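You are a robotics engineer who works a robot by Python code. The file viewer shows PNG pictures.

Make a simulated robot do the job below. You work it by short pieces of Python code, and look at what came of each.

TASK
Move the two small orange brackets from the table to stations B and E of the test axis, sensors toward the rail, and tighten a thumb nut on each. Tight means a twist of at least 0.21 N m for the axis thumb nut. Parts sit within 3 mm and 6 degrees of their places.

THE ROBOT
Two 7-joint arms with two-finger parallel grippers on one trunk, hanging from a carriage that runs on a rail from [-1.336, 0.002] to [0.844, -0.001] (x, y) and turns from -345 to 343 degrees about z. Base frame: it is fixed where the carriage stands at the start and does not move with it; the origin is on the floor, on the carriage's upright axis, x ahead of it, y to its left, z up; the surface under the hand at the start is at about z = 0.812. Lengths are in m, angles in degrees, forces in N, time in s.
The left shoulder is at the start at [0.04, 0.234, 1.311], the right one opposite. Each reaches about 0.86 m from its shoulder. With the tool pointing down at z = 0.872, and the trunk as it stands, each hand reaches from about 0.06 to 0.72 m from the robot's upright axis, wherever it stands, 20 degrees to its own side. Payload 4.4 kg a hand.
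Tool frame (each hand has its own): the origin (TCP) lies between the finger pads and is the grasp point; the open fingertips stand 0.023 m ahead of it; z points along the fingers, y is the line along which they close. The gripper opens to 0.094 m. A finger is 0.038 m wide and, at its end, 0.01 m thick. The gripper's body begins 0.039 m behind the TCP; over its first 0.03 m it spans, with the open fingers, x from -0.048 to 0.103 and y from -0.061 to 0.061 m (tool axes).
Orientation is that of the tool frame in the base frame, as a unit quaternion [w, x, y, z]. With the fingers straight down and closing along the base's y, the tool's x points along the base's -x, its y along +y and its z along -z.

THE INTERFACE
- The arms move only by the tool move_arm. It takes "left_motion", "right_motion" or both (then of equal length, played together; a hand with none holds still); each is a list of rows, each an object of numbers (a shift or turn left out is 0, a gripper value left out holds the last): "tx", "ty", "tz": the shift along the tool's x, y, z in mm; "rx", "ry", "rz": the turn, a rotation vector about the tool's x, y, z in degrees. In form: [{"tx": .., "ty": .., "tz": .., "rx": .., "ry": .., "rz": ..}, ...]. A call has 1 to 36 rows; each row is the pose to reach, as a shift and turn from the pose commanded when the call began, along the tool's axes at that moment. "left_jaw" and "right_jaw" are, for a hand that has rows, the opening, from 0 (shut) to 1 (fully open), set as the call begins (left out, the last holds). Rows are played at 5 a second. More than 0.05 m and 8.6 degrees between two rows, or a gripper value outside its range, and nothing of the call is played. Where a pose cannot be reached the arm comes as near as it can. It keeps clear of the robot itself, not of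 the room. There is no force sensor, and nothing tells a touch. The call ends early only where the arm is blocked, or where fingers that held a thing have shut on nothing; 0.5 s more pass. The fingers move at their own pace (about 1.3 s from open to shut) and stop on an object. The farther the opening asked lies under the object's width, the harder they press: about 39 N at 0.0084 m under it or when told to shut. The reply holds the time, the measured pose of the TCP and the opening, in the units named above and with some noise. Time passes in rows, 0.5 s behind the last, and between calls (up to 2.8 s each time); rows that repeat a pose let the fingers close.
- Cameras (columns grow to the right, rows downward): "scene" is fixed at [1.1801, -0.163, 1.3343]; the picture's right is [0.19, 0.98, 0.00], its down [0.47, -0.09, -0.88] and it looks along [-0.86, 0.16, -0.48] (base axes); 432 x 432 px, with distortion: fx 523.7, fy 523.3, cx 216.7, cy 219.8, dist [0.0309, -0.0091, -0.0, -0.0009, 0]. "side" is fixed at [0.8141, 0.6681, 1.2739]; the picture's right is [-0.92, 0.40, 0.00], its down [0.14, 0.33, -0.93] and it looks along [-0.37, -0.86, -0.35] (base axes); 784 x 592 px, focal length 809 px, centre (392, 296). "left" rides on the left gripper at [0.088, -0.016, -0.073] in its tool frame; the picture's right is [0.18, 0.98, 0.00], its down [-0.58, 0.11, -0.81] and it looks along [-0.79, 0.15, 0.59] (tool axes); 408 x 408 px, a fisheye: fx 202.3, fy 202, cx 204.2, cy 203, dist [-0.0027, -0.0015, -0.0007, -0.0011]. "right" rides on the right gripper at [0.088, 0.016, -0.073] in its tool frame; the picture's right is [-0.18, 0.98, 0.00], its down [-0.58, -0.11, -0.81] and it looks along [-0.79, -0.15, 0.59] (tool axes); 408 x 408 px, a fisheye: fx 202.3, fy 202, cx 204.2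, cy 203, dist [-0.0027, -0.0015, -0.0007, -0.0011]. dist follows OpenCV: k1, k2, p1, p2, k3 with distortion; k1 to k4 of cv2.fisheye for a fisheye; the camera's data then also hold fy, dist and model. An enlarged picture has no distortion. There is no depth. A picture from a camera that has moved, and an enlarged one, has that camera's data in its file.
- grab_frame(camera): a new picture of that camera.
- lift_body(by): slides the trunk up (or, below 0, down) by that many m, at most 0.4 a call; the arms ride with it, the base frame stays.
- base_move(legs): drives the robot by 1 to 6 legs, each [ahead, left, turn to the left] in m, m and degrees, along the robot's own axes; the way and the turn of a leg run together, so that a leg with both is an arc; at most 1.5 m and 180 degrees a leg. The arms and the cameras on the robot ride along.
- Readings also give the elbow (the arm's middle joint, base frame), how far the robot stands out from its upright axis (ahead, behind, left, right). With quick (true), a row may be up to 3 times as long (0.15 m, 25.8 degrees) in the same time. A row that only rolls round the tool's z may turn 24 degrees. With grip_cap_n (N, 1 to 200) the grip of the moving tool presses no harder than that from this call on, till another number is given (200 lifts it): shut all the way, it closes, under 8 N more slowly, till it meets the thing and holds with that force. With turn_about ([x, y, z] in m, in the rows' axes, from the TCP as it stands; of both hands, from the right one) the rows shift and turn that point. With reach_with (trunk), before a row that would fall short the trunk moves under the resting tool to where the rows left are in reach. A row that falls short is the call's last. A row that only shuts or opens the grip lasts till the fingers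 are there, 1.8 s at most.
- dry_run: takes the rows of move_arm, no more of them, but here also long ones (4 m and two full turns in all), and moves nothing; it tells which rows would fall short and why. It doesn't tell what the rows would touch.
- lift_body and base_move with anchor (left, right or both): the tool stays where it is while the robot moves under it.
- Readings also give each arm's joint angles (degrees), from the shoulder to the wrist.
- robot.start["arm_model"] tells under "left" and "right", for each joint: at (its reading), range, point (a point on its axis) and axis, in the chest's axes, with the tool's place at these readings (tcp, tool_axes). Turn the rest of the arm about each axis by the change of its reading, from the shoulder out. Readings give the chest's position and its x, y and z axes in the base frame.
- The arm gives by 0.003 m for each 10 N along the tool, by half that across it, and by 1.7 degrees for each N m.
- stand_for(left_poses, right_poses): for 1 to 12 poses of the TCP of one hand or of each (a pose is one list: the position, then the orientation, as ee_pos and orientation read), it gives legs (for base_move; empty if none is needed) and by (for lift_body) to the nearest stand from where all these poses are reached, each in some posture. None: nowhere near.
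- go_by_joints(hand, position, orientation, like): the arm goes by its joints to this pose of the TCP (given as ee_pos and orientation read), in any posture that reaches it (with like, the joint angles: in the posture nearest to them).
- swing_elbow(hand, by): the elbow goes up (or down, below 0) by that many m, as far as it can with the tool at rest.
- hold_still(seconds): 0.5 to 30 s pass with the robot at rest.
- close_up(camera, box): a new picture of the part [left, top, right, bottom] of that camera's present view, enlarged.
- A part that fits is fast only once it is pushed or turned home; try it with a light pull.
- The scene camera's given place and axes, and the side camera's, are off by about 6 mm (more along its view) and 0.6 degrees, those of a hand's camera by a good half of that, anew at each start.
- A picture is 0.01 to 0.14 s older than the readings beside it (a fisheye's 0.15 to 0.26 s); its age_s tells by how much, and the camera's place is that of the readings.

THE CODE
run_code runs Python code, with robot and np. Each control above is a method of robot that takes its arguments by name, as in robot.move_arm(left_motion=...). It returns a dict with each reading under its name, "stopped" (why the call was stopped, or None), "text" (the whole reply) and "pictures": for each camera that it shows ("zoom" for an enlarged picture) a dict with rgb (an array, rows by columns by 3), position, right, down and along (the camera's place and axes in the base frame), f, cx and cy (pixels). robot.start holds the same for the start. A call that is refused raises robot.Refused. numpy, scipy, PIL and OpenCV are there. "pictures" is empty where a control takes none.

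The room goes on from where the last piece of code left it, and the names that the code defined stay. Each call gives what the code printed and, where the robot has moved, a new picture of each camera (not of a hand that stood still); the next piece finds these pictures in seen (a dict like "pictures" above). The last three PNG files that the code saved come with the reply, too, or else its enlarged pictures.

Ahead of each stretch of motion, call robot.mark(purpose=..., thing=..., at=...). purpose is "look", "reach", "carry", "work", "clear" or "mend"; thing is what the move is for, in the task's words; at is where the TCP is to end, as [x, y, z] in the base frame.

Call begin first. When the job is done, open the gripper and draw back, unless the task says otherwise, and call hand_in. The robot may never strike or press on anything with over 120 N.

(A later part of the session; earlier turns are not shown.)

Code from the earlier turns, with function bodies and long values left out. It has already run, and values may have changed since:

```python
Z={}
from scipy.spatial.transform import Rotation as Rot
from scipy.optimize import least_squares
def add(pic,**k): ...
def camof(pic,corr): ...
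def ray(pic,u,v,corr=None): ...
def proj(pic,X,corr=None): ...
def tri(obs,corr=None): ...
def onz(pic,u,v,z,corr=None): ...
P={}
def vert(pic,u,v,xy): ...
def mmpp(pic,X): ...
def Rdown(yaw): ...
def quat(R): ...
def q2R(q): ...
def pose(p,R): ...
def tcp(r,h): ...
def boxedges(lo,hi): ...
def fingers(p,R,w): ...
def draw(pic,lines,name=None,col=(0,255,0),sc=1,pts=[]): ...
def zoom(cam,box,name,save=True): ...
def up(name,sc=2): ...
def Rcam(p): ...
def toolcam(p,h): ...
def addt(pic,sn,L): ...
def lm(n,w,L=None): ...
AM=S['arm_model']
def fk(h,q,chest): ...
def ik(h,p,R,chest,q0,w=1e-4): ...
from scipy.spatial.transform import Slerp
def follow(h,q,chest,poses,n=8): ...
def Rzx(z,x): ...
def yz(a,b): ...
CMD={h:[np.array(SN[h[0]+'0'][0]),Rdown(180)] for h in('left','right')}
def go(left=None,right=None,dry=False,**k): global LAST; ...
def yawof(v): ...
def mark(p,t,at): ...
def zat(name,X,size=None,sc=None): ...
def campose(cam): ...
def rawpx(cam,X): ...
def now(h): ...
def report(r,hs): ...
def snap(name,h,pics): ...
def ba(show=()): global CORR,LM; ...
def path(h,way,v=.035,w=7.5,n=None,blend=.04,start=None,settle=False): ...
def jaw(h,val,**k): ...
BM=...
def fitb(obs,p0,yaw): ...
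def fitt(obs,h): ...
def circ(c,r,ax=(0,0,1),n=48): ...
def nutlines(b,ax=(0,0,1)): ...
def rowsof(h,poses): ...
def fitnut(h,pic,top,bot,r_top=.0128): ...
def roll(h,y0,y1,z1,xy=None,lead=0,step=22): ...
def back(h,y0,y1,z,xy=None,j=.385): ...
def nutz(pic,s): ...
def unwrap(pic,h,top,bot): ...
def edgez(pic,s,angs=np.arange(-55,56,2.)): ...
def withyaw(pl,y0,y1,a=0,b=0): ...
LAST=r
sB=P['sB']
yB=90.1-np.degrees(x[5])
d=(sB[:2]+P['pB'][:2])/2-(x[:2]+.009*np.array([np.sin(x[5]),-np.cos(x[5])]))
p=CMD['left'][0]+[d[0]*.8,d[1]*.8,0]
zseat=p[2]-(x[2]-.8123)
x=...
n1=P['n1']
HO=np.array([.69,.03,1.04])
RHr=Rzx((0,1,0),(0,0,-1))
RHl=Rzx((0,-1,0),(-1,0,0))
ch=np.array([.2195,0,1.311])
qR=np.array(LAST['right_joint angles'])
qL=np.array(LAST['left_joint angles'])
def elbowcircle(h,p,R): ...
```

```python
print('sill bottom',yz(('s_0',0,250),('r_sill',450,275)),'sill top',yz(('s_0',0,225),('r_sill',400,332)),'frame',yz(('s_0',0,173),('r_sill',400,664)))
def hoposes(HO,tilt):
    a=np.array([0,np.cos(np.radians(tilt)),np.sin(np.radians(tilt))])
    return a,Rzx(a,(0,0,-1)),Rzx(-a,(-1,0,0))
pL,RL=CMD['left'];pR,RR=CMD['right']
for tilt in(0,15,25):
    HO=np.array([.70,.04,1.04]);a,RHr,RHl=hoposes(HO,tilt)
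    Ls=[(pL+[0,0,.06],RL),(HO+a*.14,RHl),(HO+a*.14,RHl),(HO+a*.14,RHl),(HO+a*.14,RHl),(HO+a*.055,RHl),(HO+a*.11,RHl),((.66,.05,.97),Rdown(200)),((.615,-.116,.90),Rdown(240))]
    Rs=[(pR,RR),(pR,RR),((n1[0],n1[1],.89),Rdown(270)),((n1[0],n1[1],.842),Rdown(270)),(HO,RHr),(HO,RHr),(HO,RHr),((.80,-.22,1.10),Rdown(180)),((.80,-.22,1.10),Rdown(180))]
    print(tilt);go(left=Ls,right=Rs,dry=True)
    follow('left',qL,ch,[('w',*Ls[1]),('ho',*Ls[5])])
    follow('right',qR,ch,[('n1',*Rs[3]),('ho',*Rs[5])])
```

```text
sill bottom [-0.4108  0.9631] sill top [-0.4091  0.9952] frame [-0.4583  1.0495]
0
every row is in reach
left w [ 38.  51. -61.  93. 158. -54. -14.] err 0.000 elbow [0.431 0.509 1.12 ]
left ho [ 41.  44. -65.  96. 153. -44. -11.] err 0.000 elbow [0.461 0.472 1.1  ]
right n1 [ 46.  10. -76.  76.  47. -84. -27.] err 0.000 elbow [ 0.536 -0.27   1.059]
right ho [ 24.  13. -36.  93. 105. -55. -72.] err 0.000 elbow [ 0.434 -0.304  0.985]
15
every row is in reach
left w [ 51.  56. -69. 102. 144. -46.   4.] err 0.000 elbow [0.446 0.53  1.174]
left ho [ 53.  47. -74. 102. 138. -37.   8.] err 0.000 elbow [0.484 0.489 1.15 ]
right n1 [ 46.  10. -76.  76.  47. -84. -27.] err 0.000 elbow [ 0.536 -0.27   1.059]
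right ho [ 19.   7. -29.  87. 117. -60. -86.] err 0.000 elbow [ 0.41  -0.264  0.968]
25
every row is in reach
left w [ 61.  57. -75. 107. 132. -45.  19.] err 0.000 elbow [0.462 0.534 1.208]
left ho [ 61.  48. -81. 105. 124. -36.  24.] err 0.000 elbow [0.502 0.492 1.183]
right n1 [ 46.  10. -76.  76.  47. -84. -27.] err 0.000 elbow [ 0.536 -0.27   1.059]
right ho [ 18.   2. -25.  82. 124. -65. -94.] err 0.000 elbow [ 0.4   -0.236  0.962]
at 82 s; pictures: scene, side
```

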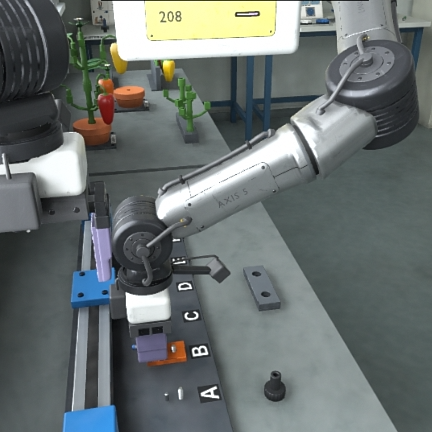

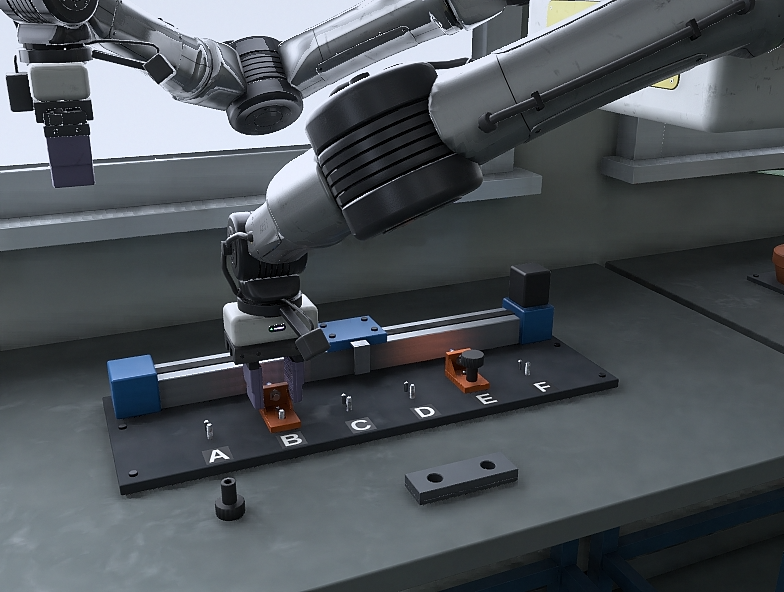

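```python
HO=np.array([.70,.06,1.10]);a,RHr,RHl=hoposes(HO,15)
for p_,R_ in((HO,RHr),((.75,-.03,1.04),Rdown(230)),((.85,-.24,1.06),Rdown(180))):elbowcircle('right',p_,R_)
def both(l,r,dl=0,dr=0):
    l=[tuple(CMD['left'])]*dl+l;r=[tuple(CMD['right'])]*dr+r;n=max(len(l),len(r))
    return dict(left=l+[l[-1]]*(n-len(l)),right=r+[r[-1]]*(n-len(r)))
pl=path('left',[(pL+[0,0,.055],RL),(HO+a*.125,RHl)],v=.03,blend=.022,n=21)
pr=path('right',[((.75,-.03,1.04),Rdown(230)),((n1[0],n1[1],.90),Rdown(270)),((n1[0],n1[1],.864),Rdown(270))],v=.033,blend=.03,settle=True)
m=both(pl,pr,dr=7);print(len(m['left']))
txt=robot.dry_run(left_motion=rowsof('left',m['left']),right_motion=rowsof('right',m['right']))['text'];print(txt)
assert txt.startswith('every')
mark('clear','orange bracket at station B',pL+[0,0,.055])
jaw('left',.5)
mark('reach','inverted thumb nut for station B',(n1[0],n1[1],.841))
r=go(**m,right_jaw=.36)
print(r['stands out'])
zat('s_22',n1+[0,0,.025],200);zat('c_22',n1+[0,0,.028],115);zat('r_22',n1,130)
```

```text
d 0.526 outmost [ 0.557  -0.3806  1.1339] lowest [ 0.3979 -0.1808  0.9657]
d 0.542 outmost [ 0.6134 -0.3262  1.2239] lowest [ 0.493  -0.1396  1.0321]
d 0.597 outmost [ 0.5826 -0.4219  1.2703] lowest [ 0.5556 -0.2454  1.0798]
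24
every row is in reach
t 83.1 stopped None chest [0.2194, -0.0002, 1.311]
left cmd [ 0.6159 -0.1468  0.8503] read-cmd [-4.8  0.3 -0.3] rot [ 0.16  0.32 -0.21] w 0.0470 q [67.5, -9.3, -114.8, 73.2, 73.2, -65.0, 0.7] el [0.5925, 0.1462, 1.159]
    cam-cmd [-3.6  1.   0.6] rot [ 0.24  0.31 -0.08]
t 88.0 stopped None chest [0.2194, -0.0002, 1.3113]
left cmd [0.7    0.1807 1.1324] read-cmd [-2.   2.1 -2.1] rot [ 0.27  0.04 -0.32] w 0.0470 q [56.4, 59.7, -68.6, 105.9, 144.5, -47.2, 9.6] el [0.4442, 0.544, 1.2001]
    cam-cmd [-1.2  0.9 -1.4] rot [ 0.18  0.11 -0.24]
right cmd [0.7009 0.0072 0.864 ] read-cmd [-3.2  0.5 -1.5] rot [-0.08  0.24 -0.16] w 0.0342 q [55.1, 11.8, -87.2, 79.4, 57.1, -79.8, -20.1] el [0.5667, -0.281, 1.1013]
    cam-cmd [-1.3  0.8 -1.5] rot [-0.03  0.21 -0.26]
[0.531, 0.094, 0.621, 0.348]
at 88 s; pictures: scene, right, left, side, s_22.png, c_22.png, r_22.png
```

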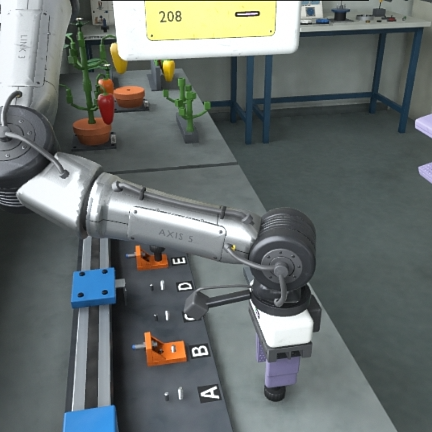

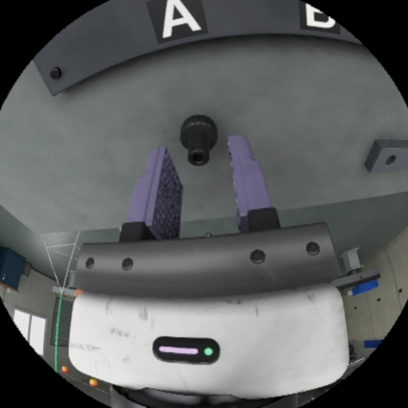

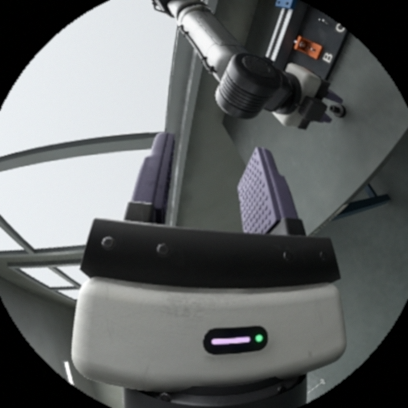

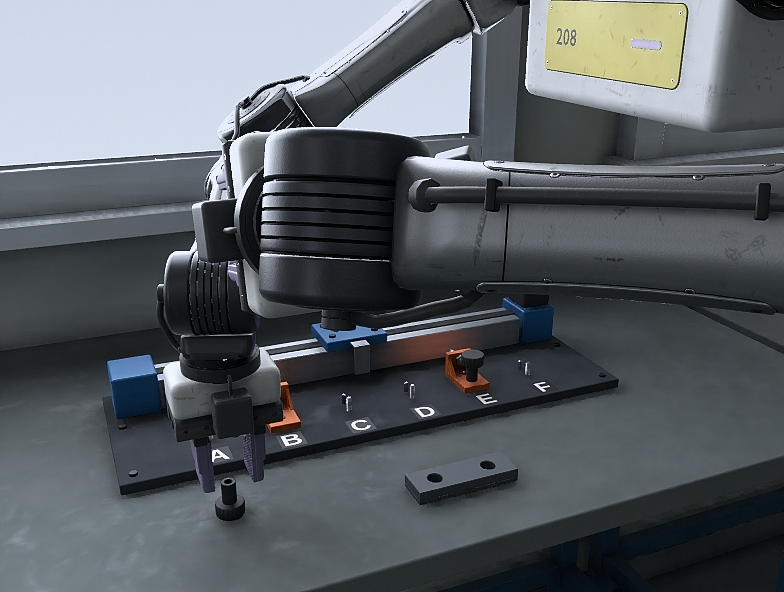

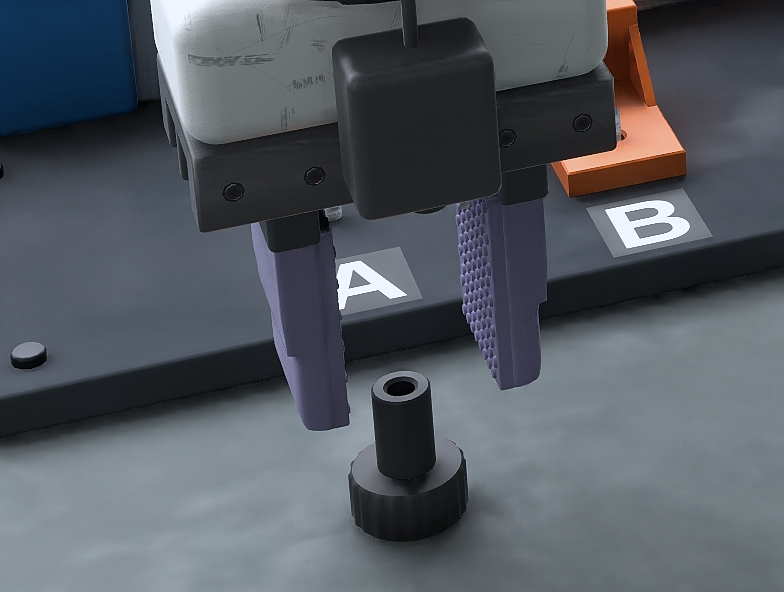

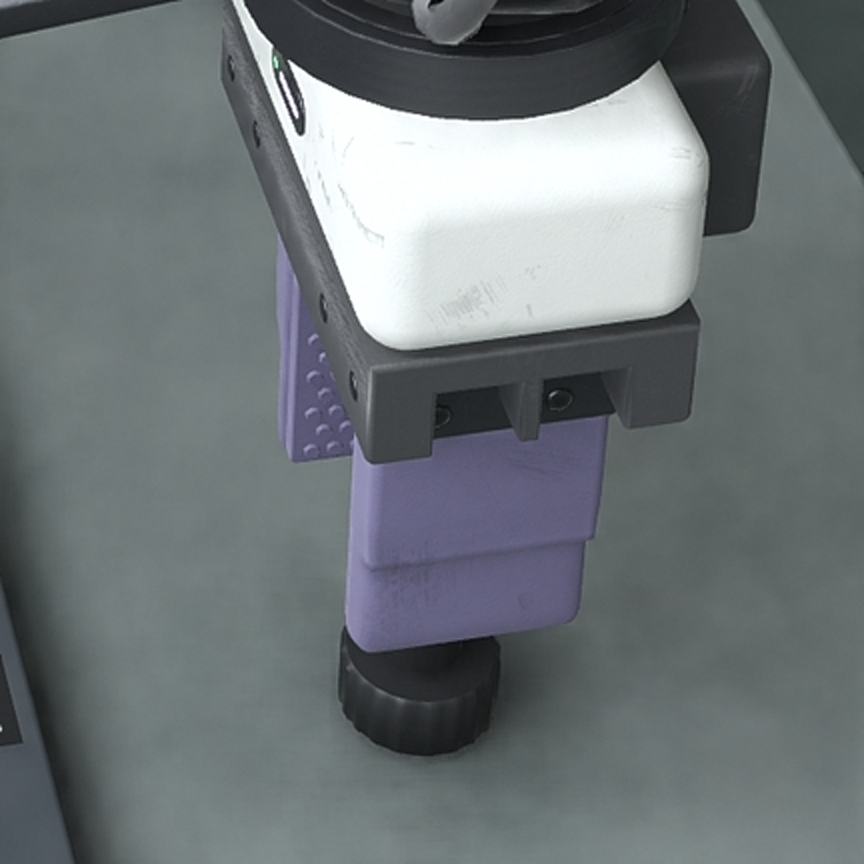

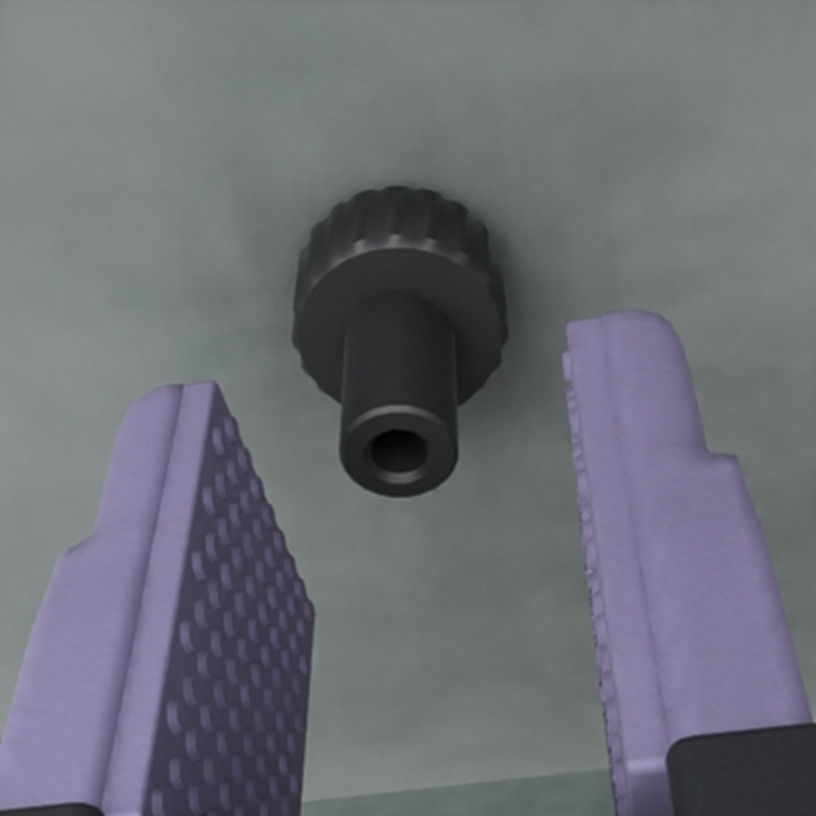

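```python
T=[('s_22',('b',-1,-2),(233.5,191.5)),('s_22',('b',-1,-1),(315,175.5)),('s_22',('b',-1,2),(582,123)),('c_22',('f',-1,-1),(560,399))]
t=fitt(T,'right');d=n1-t;print(d*1000)
pt,Rt=toolcam(Z['r_22'],'right');print((onz('r_22',398,455,.835+pt[2]-t[2])-pt)*1000)
assert np.abs(d[:2]).max()<.005
g=CMD['right'][0]+[d[0],d[1],.841-t[2]]
go(right=path('right',[(g,Rdown(270))],n=4))
r=jaw('right',0,grip_cap_n=25)
assert .010<r['right_gripper_width']<.016
mark('carry','thumb nut to the left hand, to turn it over',HO)
pr=path('right',[(g+[0,0,.05],Rdown(270)),(HO-a*.03-[0,0,.02],RHr),(HO,RHr)],v=.03,blend=.025,settle=True)
txt=robot.dry_run(right_motion=rowsof('right',pr))['text'];print(txt,len(pr))
assert txt.startswith('every')
r=go(right=pr);print(r['stands out'])
zat('c_23',HO+a*.05,200);zat('l_23',HO+a*.035,90);zat('r_23',HO+a*.035,130)
```

```text
res [-0.2  0.3 -0.5  0.3  0.5 -0.1 -0.3 -0.5  0.1 -0.1  0.1]
tool [0.6987 0.0074 0.8615] minus cmd [-2.233   0.1663 -2.4849]
[  2.233   -0.1663 -26.452 ]
[  2.6279  -1.1494 -26.5151]
t 89.1 stopped None chest [0.2193, -0.0002, 1.3113]
right cmd [0.7031 0.0071 0.8435] read-cmd [-1.4 -0.8 -0.6] rot [-0.16  0.16  0.16] w 0.0342 q [53.8, 10.8, -87.7, 76.0, 56.3, -77.6, -22.1] el [0.5601, -0.2725, 1.0931]
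    cam-cmd [-2.8 -0.5 -2.1] rot [-0.08  0.18  0.14]
t 90.7 stopped None chest [0.2194, -0.0002, 1.3113]
right cmd [0.7031 0.0071 0.8435] read-cmd [-2.2  0.3 -1.5] rot [-0.16  0.16  0.16] w 0.0130 q [53.8, 10.7, -87.7, 75.9, 56.3, -77.6, -22.1] el [0.56, -0.2734, 1.093]
    cam-cmd [-2.7  1.1 -1.9] rot [-0.12  0.22  0.22]
every row is in reach 21
t 95.2 stopped None chest [0.2176, -0.0002, 1.3102]
right cmd [0.7  0.06 1.1 ] read-cmd [-2.6 -1.5 -2.1] rot [-0.    0.06 -0.05] w 0.0130 q [26.6, 12.1, -38.8, 93.7, 121.7, -47.4, -80.9] el [0.4472, -0.2956, 0.9897]
    cam-cmd [-2.8  0.7 -1.6] rot [ 0.03  0.02 -0.06]
[0.531, 0.094, 0.621, 0.369]
at 95 s; pictures: scene, right, side, c_23.png, l_23.png, r_23.png
```

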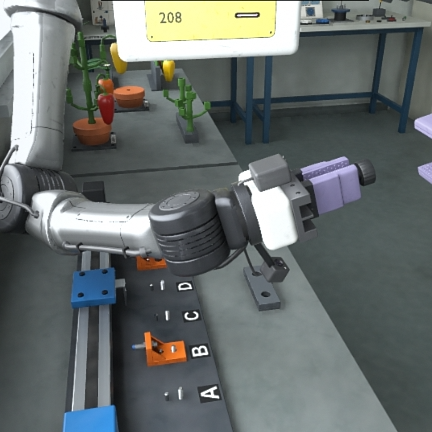

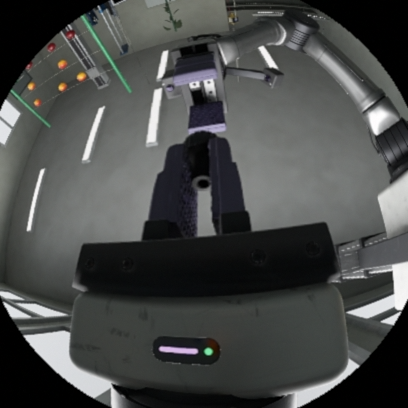

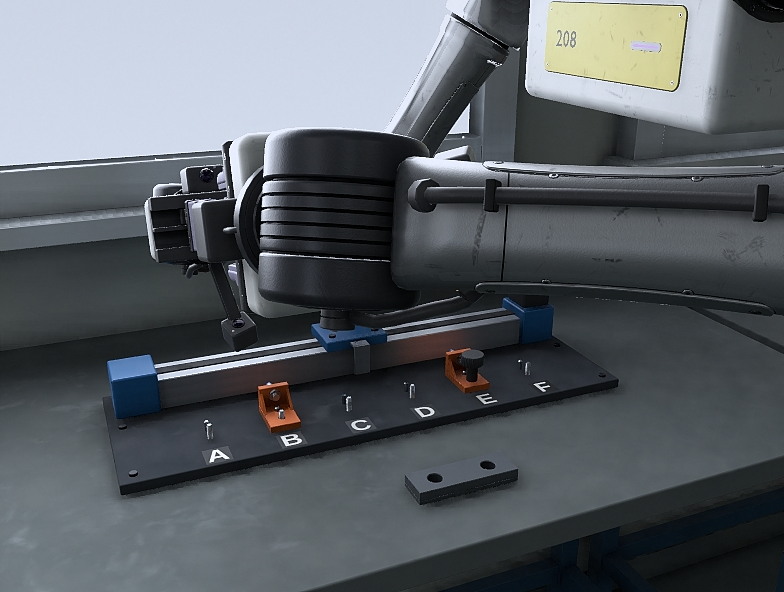

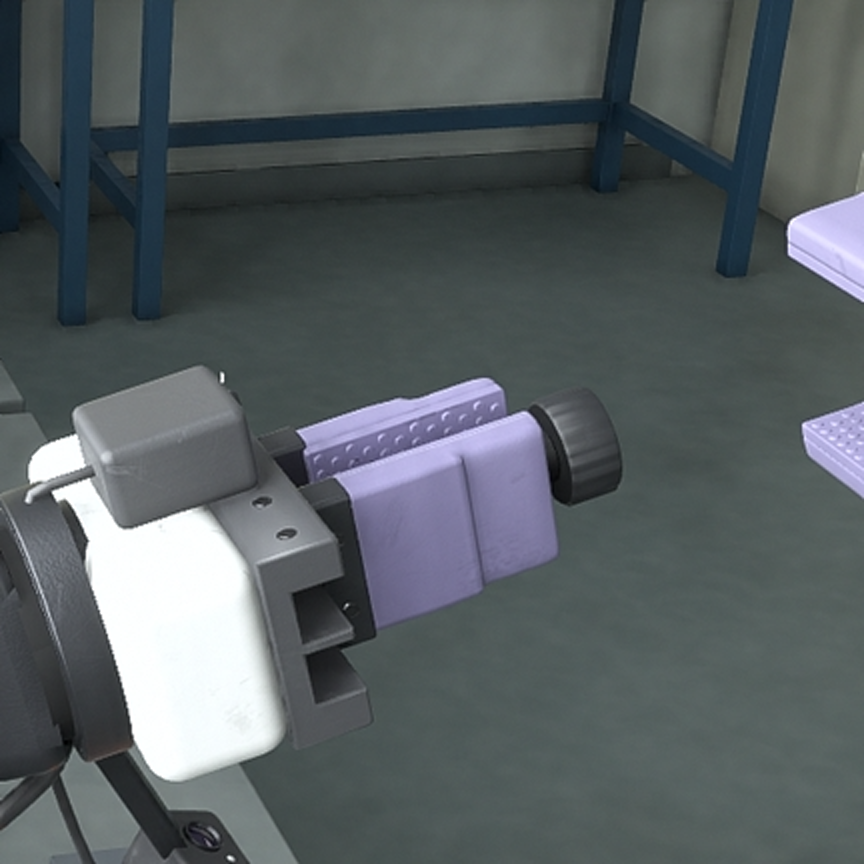

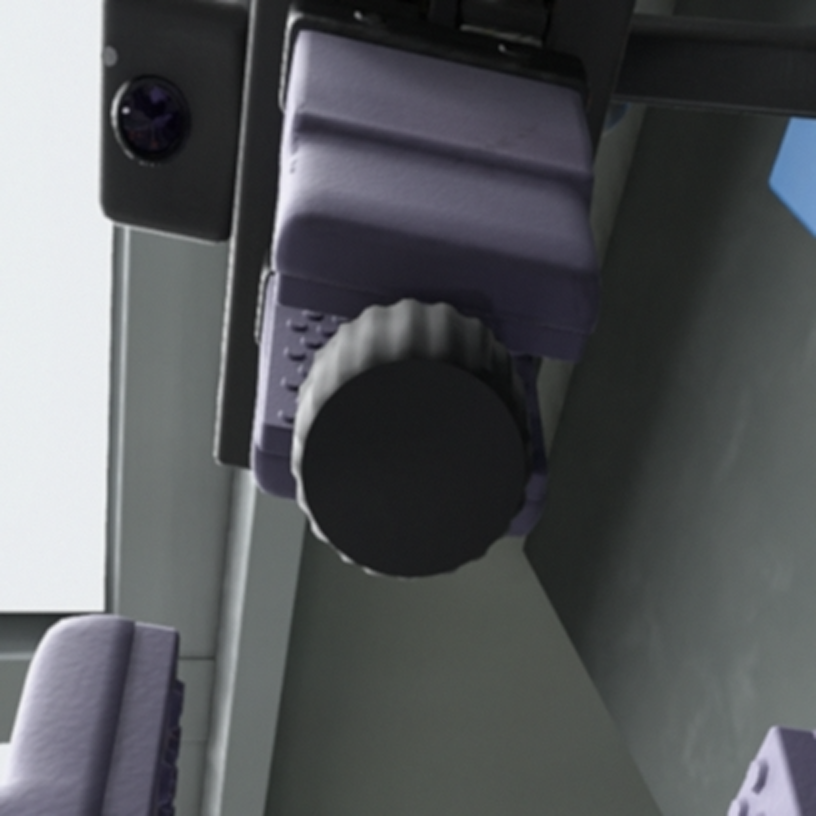

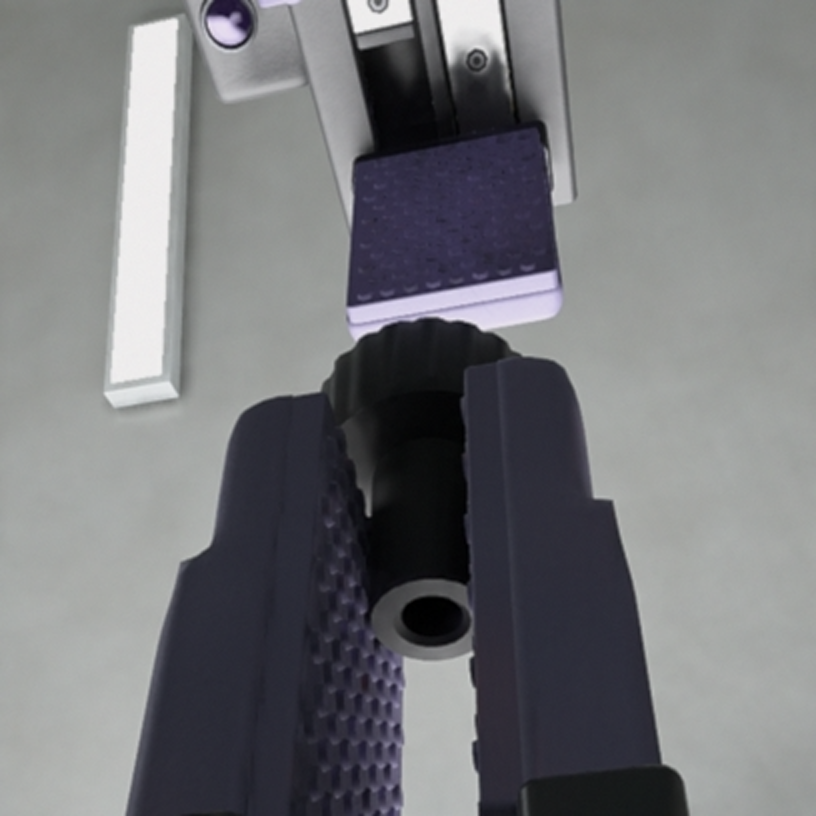

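```python
def fittop(h,pic,top,z0,sz=.002):
    pt,Rt=toolcam(Z[pic],h)
    def f(x):
        uv=proj(pic,circ(x,.01283,(0,0,1),180)@Rt.T+pt);e=dict(l=uv[:,0].min(),r=uv[:,0].max(),t=uv[:,1].min(),b=uv[:,1].max())
        return np.array([(e[k]-v)/1.5 for k,v in top.items()]+[(x[2]-z0)/sz])
    s=least_squares(f,[0,0,z0],x_scale=.001);print('top in tool',s.x*1000,s.fun.round(1));return s.x
x=fittop('left','l_23',dict(l=303,r=527,t=358,b=575),.084)
pt,Rt=now('left');pr_,Rr_=now('right');print('by readings',(pr_+Rr_[:,2]*.041-pt)@Rt*1000)
print('shank end',(tri([('r_23',431,620),('r_23',431.01,620)])[0]*0))
o,dd=ray('r_23',431,620);o=(o-pr_)@Rr_;dd=dd@Rr_;print('shank end in right tool',(o+dd*(.006-o[2])/dd[2])*1000)
g=CMD['left'][0]+RHl@(x-[-.0003,.0007,.012])
assert np.linalg.norm(x[:2])<.005 and abs(x[2]-.084)<.004
pl=path('left',[(g,RHl)],v=.025,settle=True)
txt=robot.dry_run(left_motion=rowsof('left',pl))['text'];print(txt,len(pl))
assert txt.startswith('every')
mark('reach','head of the thumb nut in the right hand',g)
r=go(left=pl,left_jaw=.41)
zat('c_24',HO+a*.04,110);zat('l_24',HO+a*.035,110);zat('r_24',HO+a*.03,130)
```

```text
top in tool [ 1.3642 -1.5411 83.1944] [ 0.3 -0.3 -0.1  0.1 -0.4]
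by readings [ 1.2897 -0.1487 83.871 ]
shank end [0. 0. 0.]
shank end in right tool [-0.4811 -0.0348  6.    ]
every row is in reach 7
t 96.8 stopped None chest [0.2181, -0.0002, 1.3112]
left cmd [0.6983 0.1114 1.1161] read-cmd [-3.3  0.6 -0.1] rot [ 0.27  0.04 -0.32] w 0.0388 q [58.2, 52.4, -73.4, 107.8, 138.3, -38.5, 14.9] el [0.4791, 0.5113, 1.1851]
    cam-cmd [-3.4  0.9  0.3] rot [ 0.22  0.07 -0.21]
at 97 s; pictures: scene, left, side, c_24.png, l_24.png, r_24.png
```

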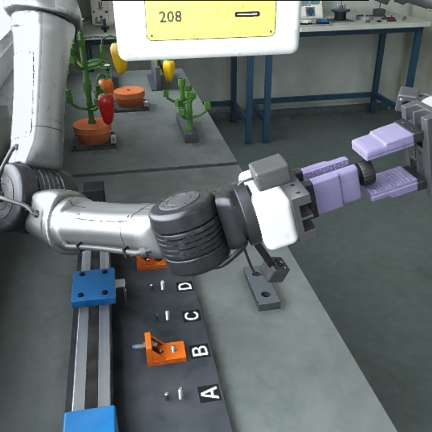

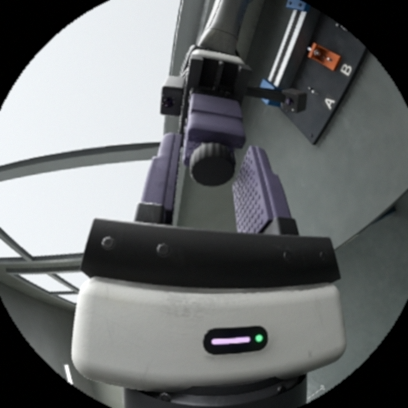

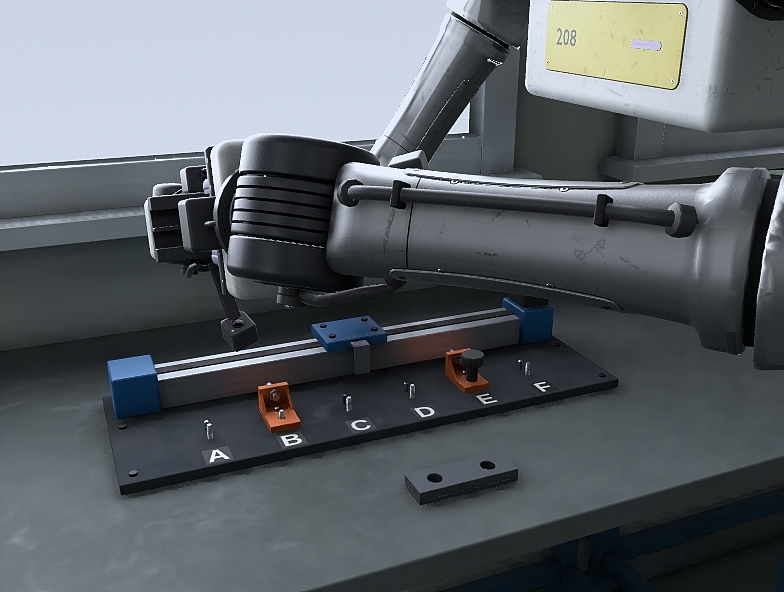

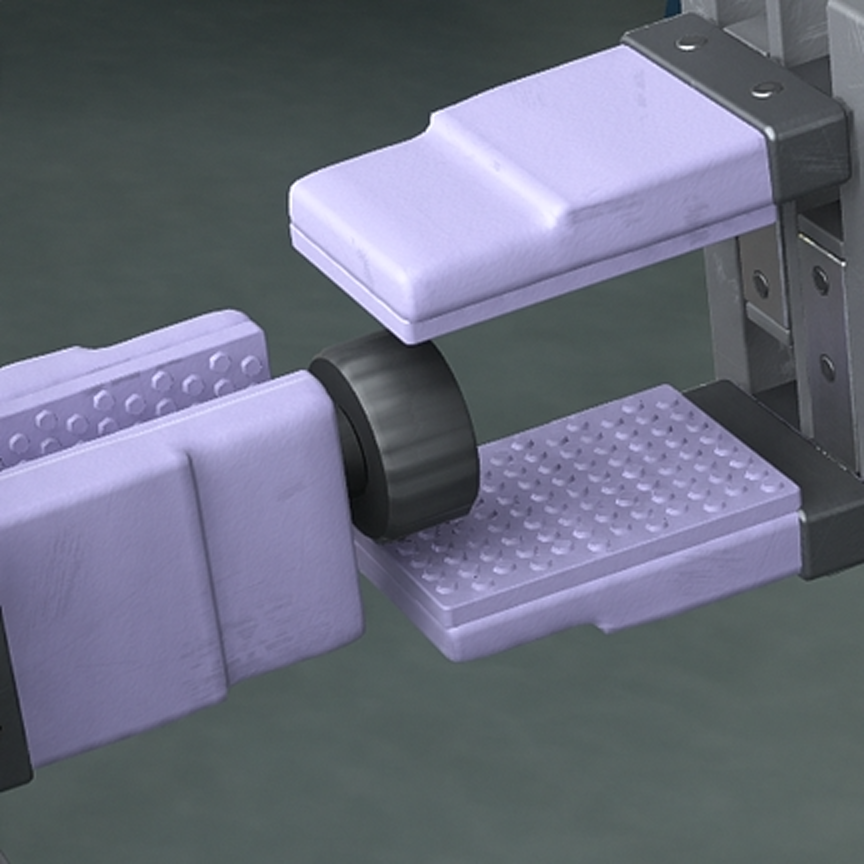

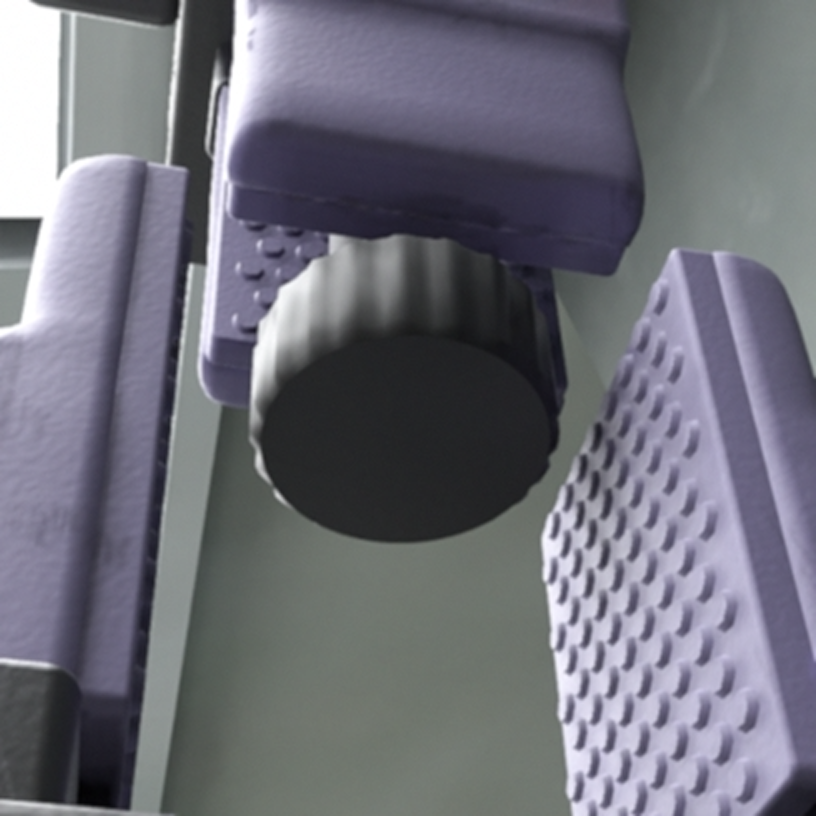

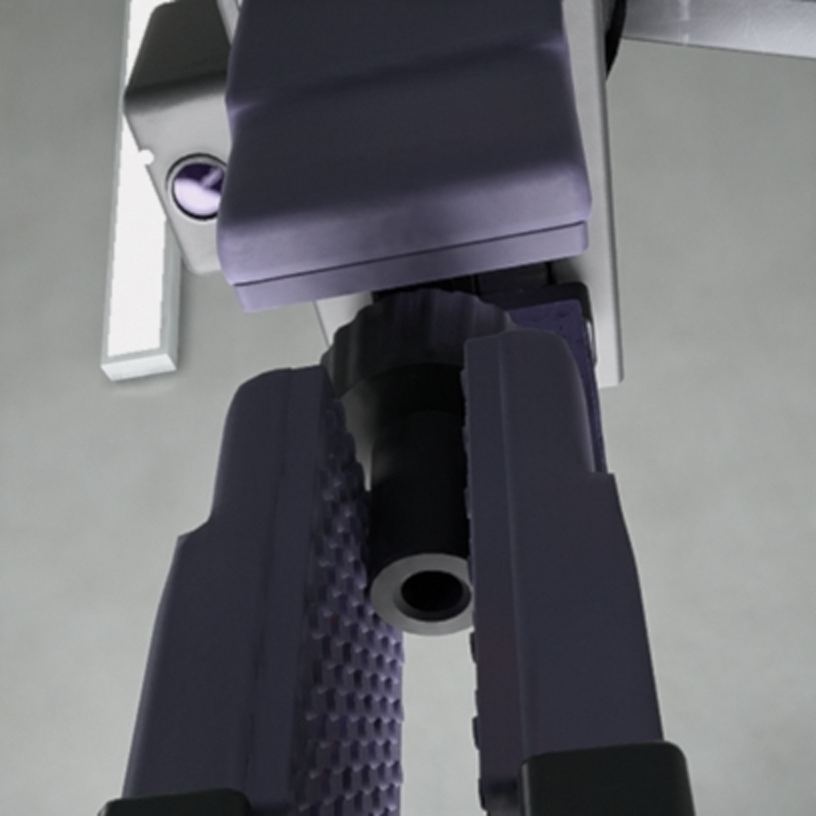

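```python
x=fittop('left','l_24',dict(l=260,r=549,t=333,b=542),.012)
pr_,Rr_=toolcam(Z['r_24'],'right')
for uv in((243,310),(588,250)):
    o,dd=ray('r_24',*uv);o=(o-pr_)@Rr_;dd=dd@Rr_;print('left pad corner in right tool',(o+dd*(.0198-o[0])/dd[0])*1000)
pt,Rt=now('left');print('by readings',(pr_+Rr_[:,2]*.041-pt)@Rt*1000, Rr_[:,1]@Rt[:,0])
```

```text
top in tool [-0.1119  1.2693 13.0158] [-0.4  0.4  0.4 -0.4  0.5]
left pad corner in right tool [ 19.8    -16.4117  31.4835]
left pad corner in right tool [19.8    20.178  31.4608]
by readings [-2.5476  3.8976 13.7266] 0.9999964908184638
at 97 s; pictures: none, as the robot has not moved
```

```python
g=CMD['left'][0]+RHl@np.array([-.0012,.0006,.0008])
r=go(left=[(g,RHl)]*4,left_jaw=0,grip_cap_n=20)
assert .0245<r['left_gripper_width']<.0285
mark('clear','shank of the thumb nut, now in the left hand',HO-a*.035)
r=jaw('right',.4)
print(r['left_gripper_width'])
zat('c_25',HO+a*.04,110);zat('l_25',HO+a*.035,110);zat('r_25',HO+a*.03,130)
qR=np.array(LAST['right_joint angles']);qL=np.array(LAST['left_joint angles'])
PARK=np.array([.85,-.23,1.06])
follow('right',qR,ch,[('b',HO-a*.025,RHr),('m',(.80,-.09,1.06),Slerp([0,1],Rot.from_matrix([RHr,Rdown(270)]))(.5).as_matrix()),('park',PARK,Rdown(270))])
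follow('left',qL,ch,[('b',g+a*.015,RHl),('m',(.67,.06,1.0),Slerp([0,1],Rot.from_matrix([RHl,Rdown(230)]))(.6).as_matrix()),('B',(.617,-.116,.89),Rdown(230))])
```

```text
t 98.0 stopped None chest [0.2181, -0.0002, 1.3112]
left cmd [0.6995 0.1108 1.1153] read-cmd [-1.2  1.3 -1.3] rot [ 0.37  0.04 -0.32] w 0.0261 q [58.2, 52.1, -73.4, 107.3, 138.2, -38.7, 14.9] el [0.4797, 0.5076, 1.1876]
    cam-cmd [-0.5  3.  -0.1] rot [ 0.2   0.12 -0.22]
t 98.7 stopped None chest [0.2181, -0.0002, 1.3112]
right cmd [0.7  0.06 1.1 ] read-cmd [-2.2 -1.3 -1.6] rot [ 0.11  0.08 -0.16] w 0.0378 q [26.4, 12.0, -38.6, 93.4, 121.9, -47.6, -81.3] el [0.4423, -0.2939, 0.9926]
    cam-cmd [-3.4 -0.6 -0.4] rot [ 0.22  0.1  -0.04]
0.0261
right b [ 25.  14. -37.  94. 123. -50. -82.] err 0.000 elbow [ 0.44  -0.309  0.99 ]
right m [ 53.  32. -55.  84.  99. -65. -56.] err 0.000 elbow [ 0.536 -0.409  1.126]
right park [ 73.  33. -75.  74.  75. -92. -51.] err 0.000 elbow [ 0.578 -0.412  1.221]
left b [ 58.  53. -72. 107. 139. -40.  14.] err 0.000 elbow [0.474 0.517 1.188]
left m [  78.   38. -104.  114.   67.  -44.  115.] err 0.000 elbow [0.564 0.441 1.236]
left B [  68.   -2. -108.   84.   69.  -72.  143.] err 0.000 elbow [0.603 0.191 1.164]
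at 99 s; pictures: scene, right, left, side, c_25.png, l_25.png, r_25.png
```

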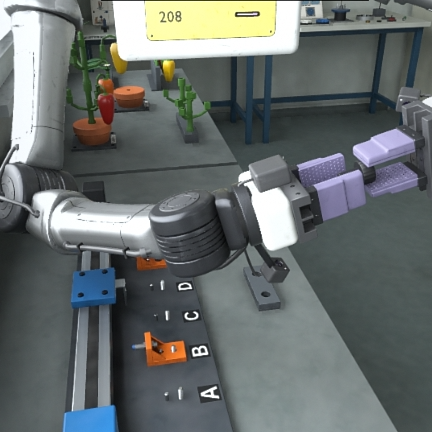

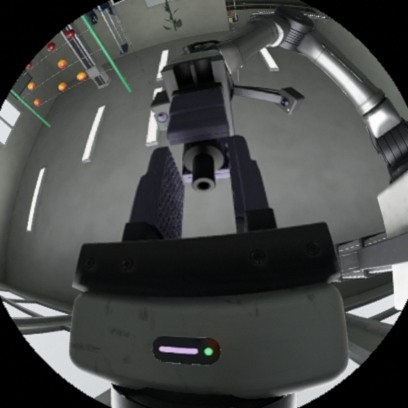

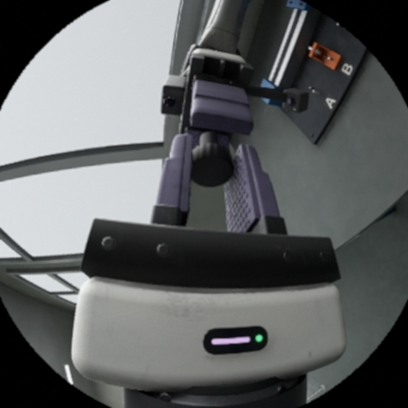

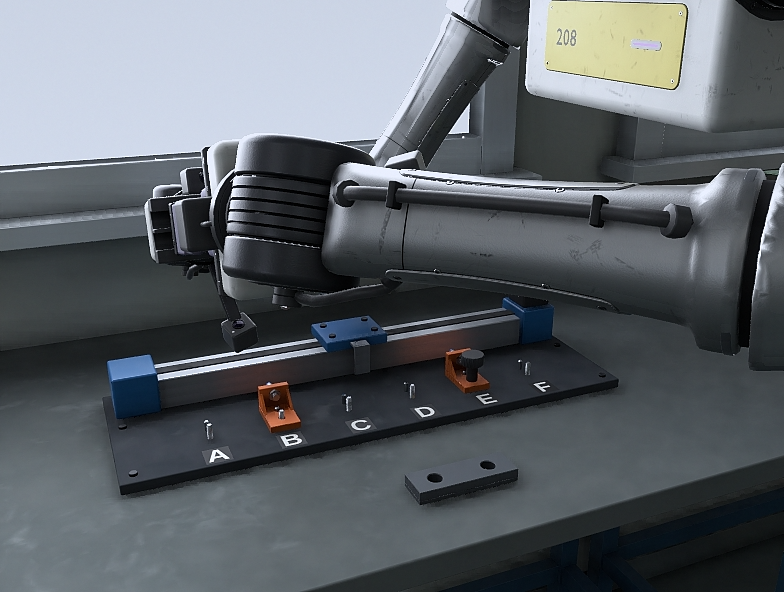

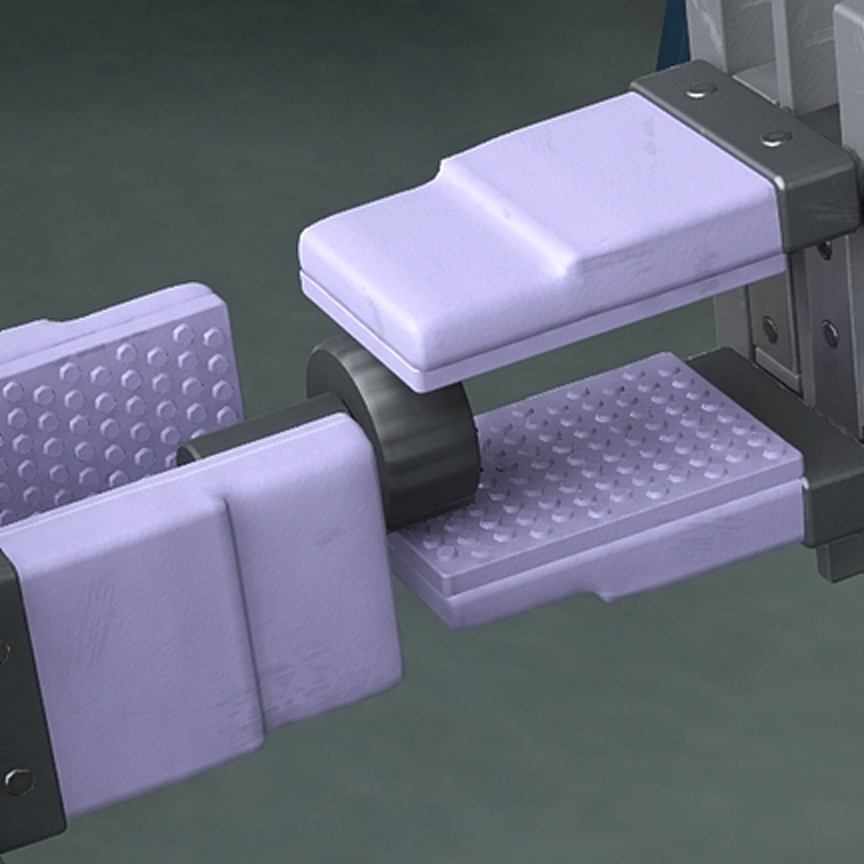

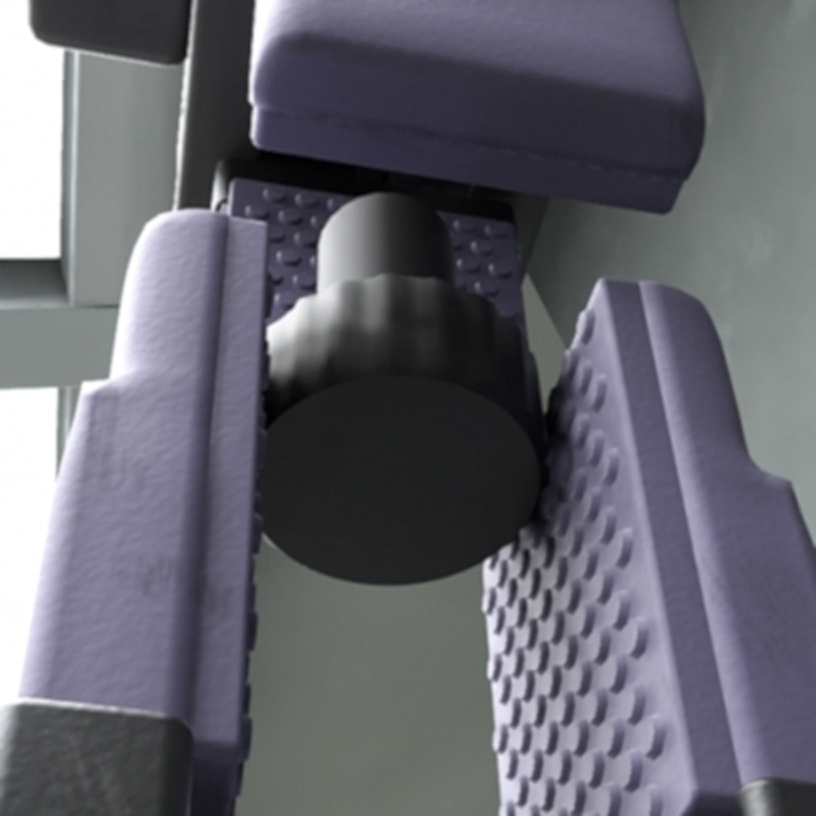

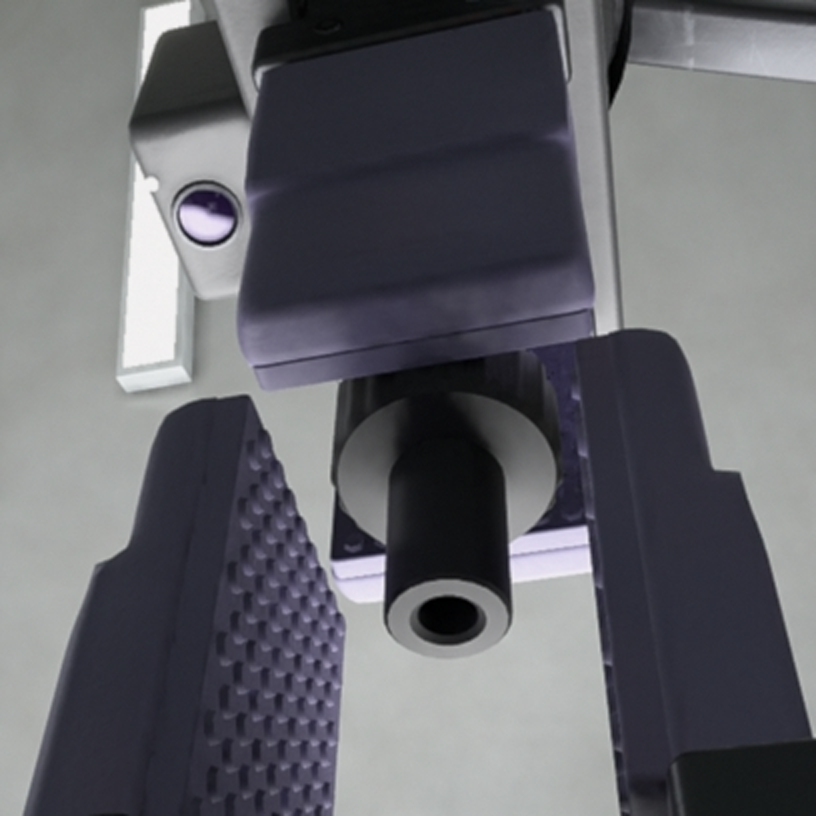

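```python
fitnut('left','l_25',dict(t=375,b=584,r=540),dict(t=193,l=318,r=453))
sl=Slerp([0,1],Rot.from_matrix([RHr,Rdown(265)]))
def bywrist(w,t):
    R=sl(t).as_matrix();return np.array(w)+R[:,2]*.162,R
wr=[(HO-a*.015,RHr),bywrist((.77,-.11,1.11),.25),bywrist((.83,-.13,1.17),.55),bywrist((.87,-.20,1.23),1)]
for w in wr:elbowcircle('right',*w)
follow('right',qR,ch,[('w',*w) for w in wr])
pr=[(HO-a*.006,RHr),wr[0]]+path('right',wr[1:],start=wr[0],v=.03,blend=.03)
hv=np.array([sB[0]+.0025,sB[1]-.0008,.881])
Rm=Slerp([0,1],Rot.from_matrix([RHl,Rdown(235)]))(.55).as_matrix()
pl=[(g+a*.008,RHl),(g+a*.02,RHl)]+path('left',[((.67,.09,1.0),Rm),(hv+[0,0,.025],Rdown(235)),(hv,Rdown(235))],start=(g+a*.02,RHl),v=.03,blend=.022,settle=True)
m=both(pl,pr);print(len(pl),len(pr))
txt=robot.dry_run(left_motion=rowsof('left',m['left']),right_motion=rowsof('right',m['right']))['text'];print(txt)
```

```text
nut in tool [ 0.2488  0.4601 12.0769] tilt [-1.162  -0.3225] r 0.012735970666329513 [-0.   0.2 -0.  -0.2  0.6 -0.6 -0.3 -0.4 -0.1]
d 0.525 outmost [ 0.5557 -0.3912  1.141 ] lowest [ 0.3978 -0.1967  0.9635]
d 0.563 outmost [ 0.583  -0.3699  1.176 ] lowest [ 0.4701 -0.1852  1.0036]
d 0.597 outmost [ 0.6031 -0.3592  1.2237] lowest [ 0.5275 -0.1748  1.0543]
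d 0.617 outmost [ 0.6018 -0.3833  1.267 ] lowest [ 0.5703 -0.217   1.1004]
right w [ 26.  13. -38.  94. 123. -49. -81.] err 0.000 elbow [ 0.443 -0.303  0.99 ]
right w [ 44.  18. -51.  84. 107. -49. -62.] err 0.000 elbow [ 0.529 -0.326  1.065]
right w [ 61.  21. -63.  74.  94. -63. -48.] err 0.000 elbow [ 0.582 -0.341  1.149]
right w [ 77.  28. -80.  68.  78. -89. -46.] err 0.000 elbow [ 0.598 -0.381  1.24 ]
21 18
every row is in reach
at 99 s; pictures: scene, side
```

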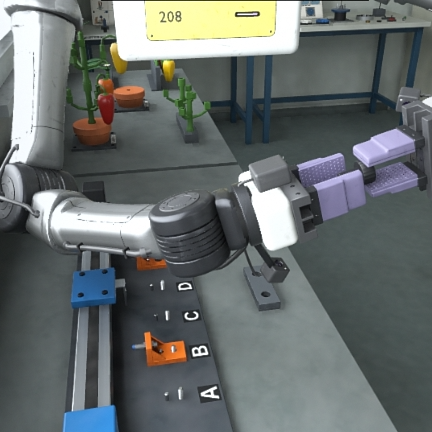

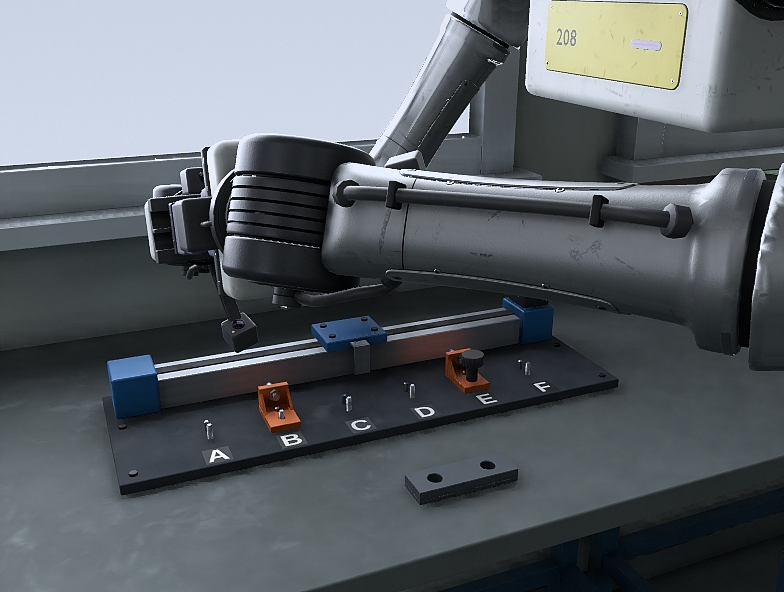

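```python
pl=[(g+a*.01,RHl),(g+a*.025,RHl)]+path('left',[((.67,.10,1.0),Rm),(hv+[0,0,.025],Rdown(235)),(hv,Rdown(235))],start=(g+a*.025,RHl),v=.03,blend=.022,settle=True,n=22)
m=both(pl,pr)
print([round(min(np.linalg.norm(l[0]+l[1][:,2]*s-r_[0]-r_[1][:,2]*t) for s in(0,.023,.047) for t in(0,.023)),3) for l,r_ in zip(m['left'],m['right'])][:10])
txt=robot.dry_run(left_motion=rowsof('left',m['left']),right_motion=rowsof('right',m['right']))['text'];print(txt)
assert txt.startswith('every')
mark('carry','thumb nut to the stud of station B',(sB[0],sB[1],.872))
r=go(**m);print(r['stands out'])
zat('s_26',sB+[0,0,.016],110);zat('c_26',sB+[0,0,.025],100);zat('l_26',sB+[0,0,.025],110)
```

```text
[np.float64(0.002), np.float64(0.023), np.float64(0.023), np.float64(0.039), np.float64(0.061), np.float64(0.085), np.float64(0.108), np.float64(0.13), np.float64(0.154), np.float64(0.178)]
every row is in reach
t 103.9 stopped None chest [0.218, -0.0001, 1.3112]
left cmd [ 0.617  -0.1168  0.881 ] read-cmd [-3.6  2.   0.3] rot [ 0.05  0.15 -0.13] w 0.0261 q [69.9, -3.0, -111.7, 83.1, 71.2, -68.2, 148.5] el [0.6063, 0.1832, 1.1737]
    cam-cmd [-2.9  2.9 -1.2] rot [-0.09  0.12 -0.06]
right cmd [ 0.87  -0.2    1.068] read-cmd [-2.3  0.2  0.2] rot [-0.08  0.08  0.22] w 0.0378 q [78.3, 27.7, -82.3, 67.6, 79.6, -88.1, -46.0] el [0.5956, -0.383, 1.2469]
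    cam-cmd [-3.2  0.5 -1.5] rot [-0.03  0.09  0.22]
[0.705, 0.094, 0.296, 0.457]
at 104 s; pictures: scene, right, left, side, s_26.png, c_26.png, l_26.png
```

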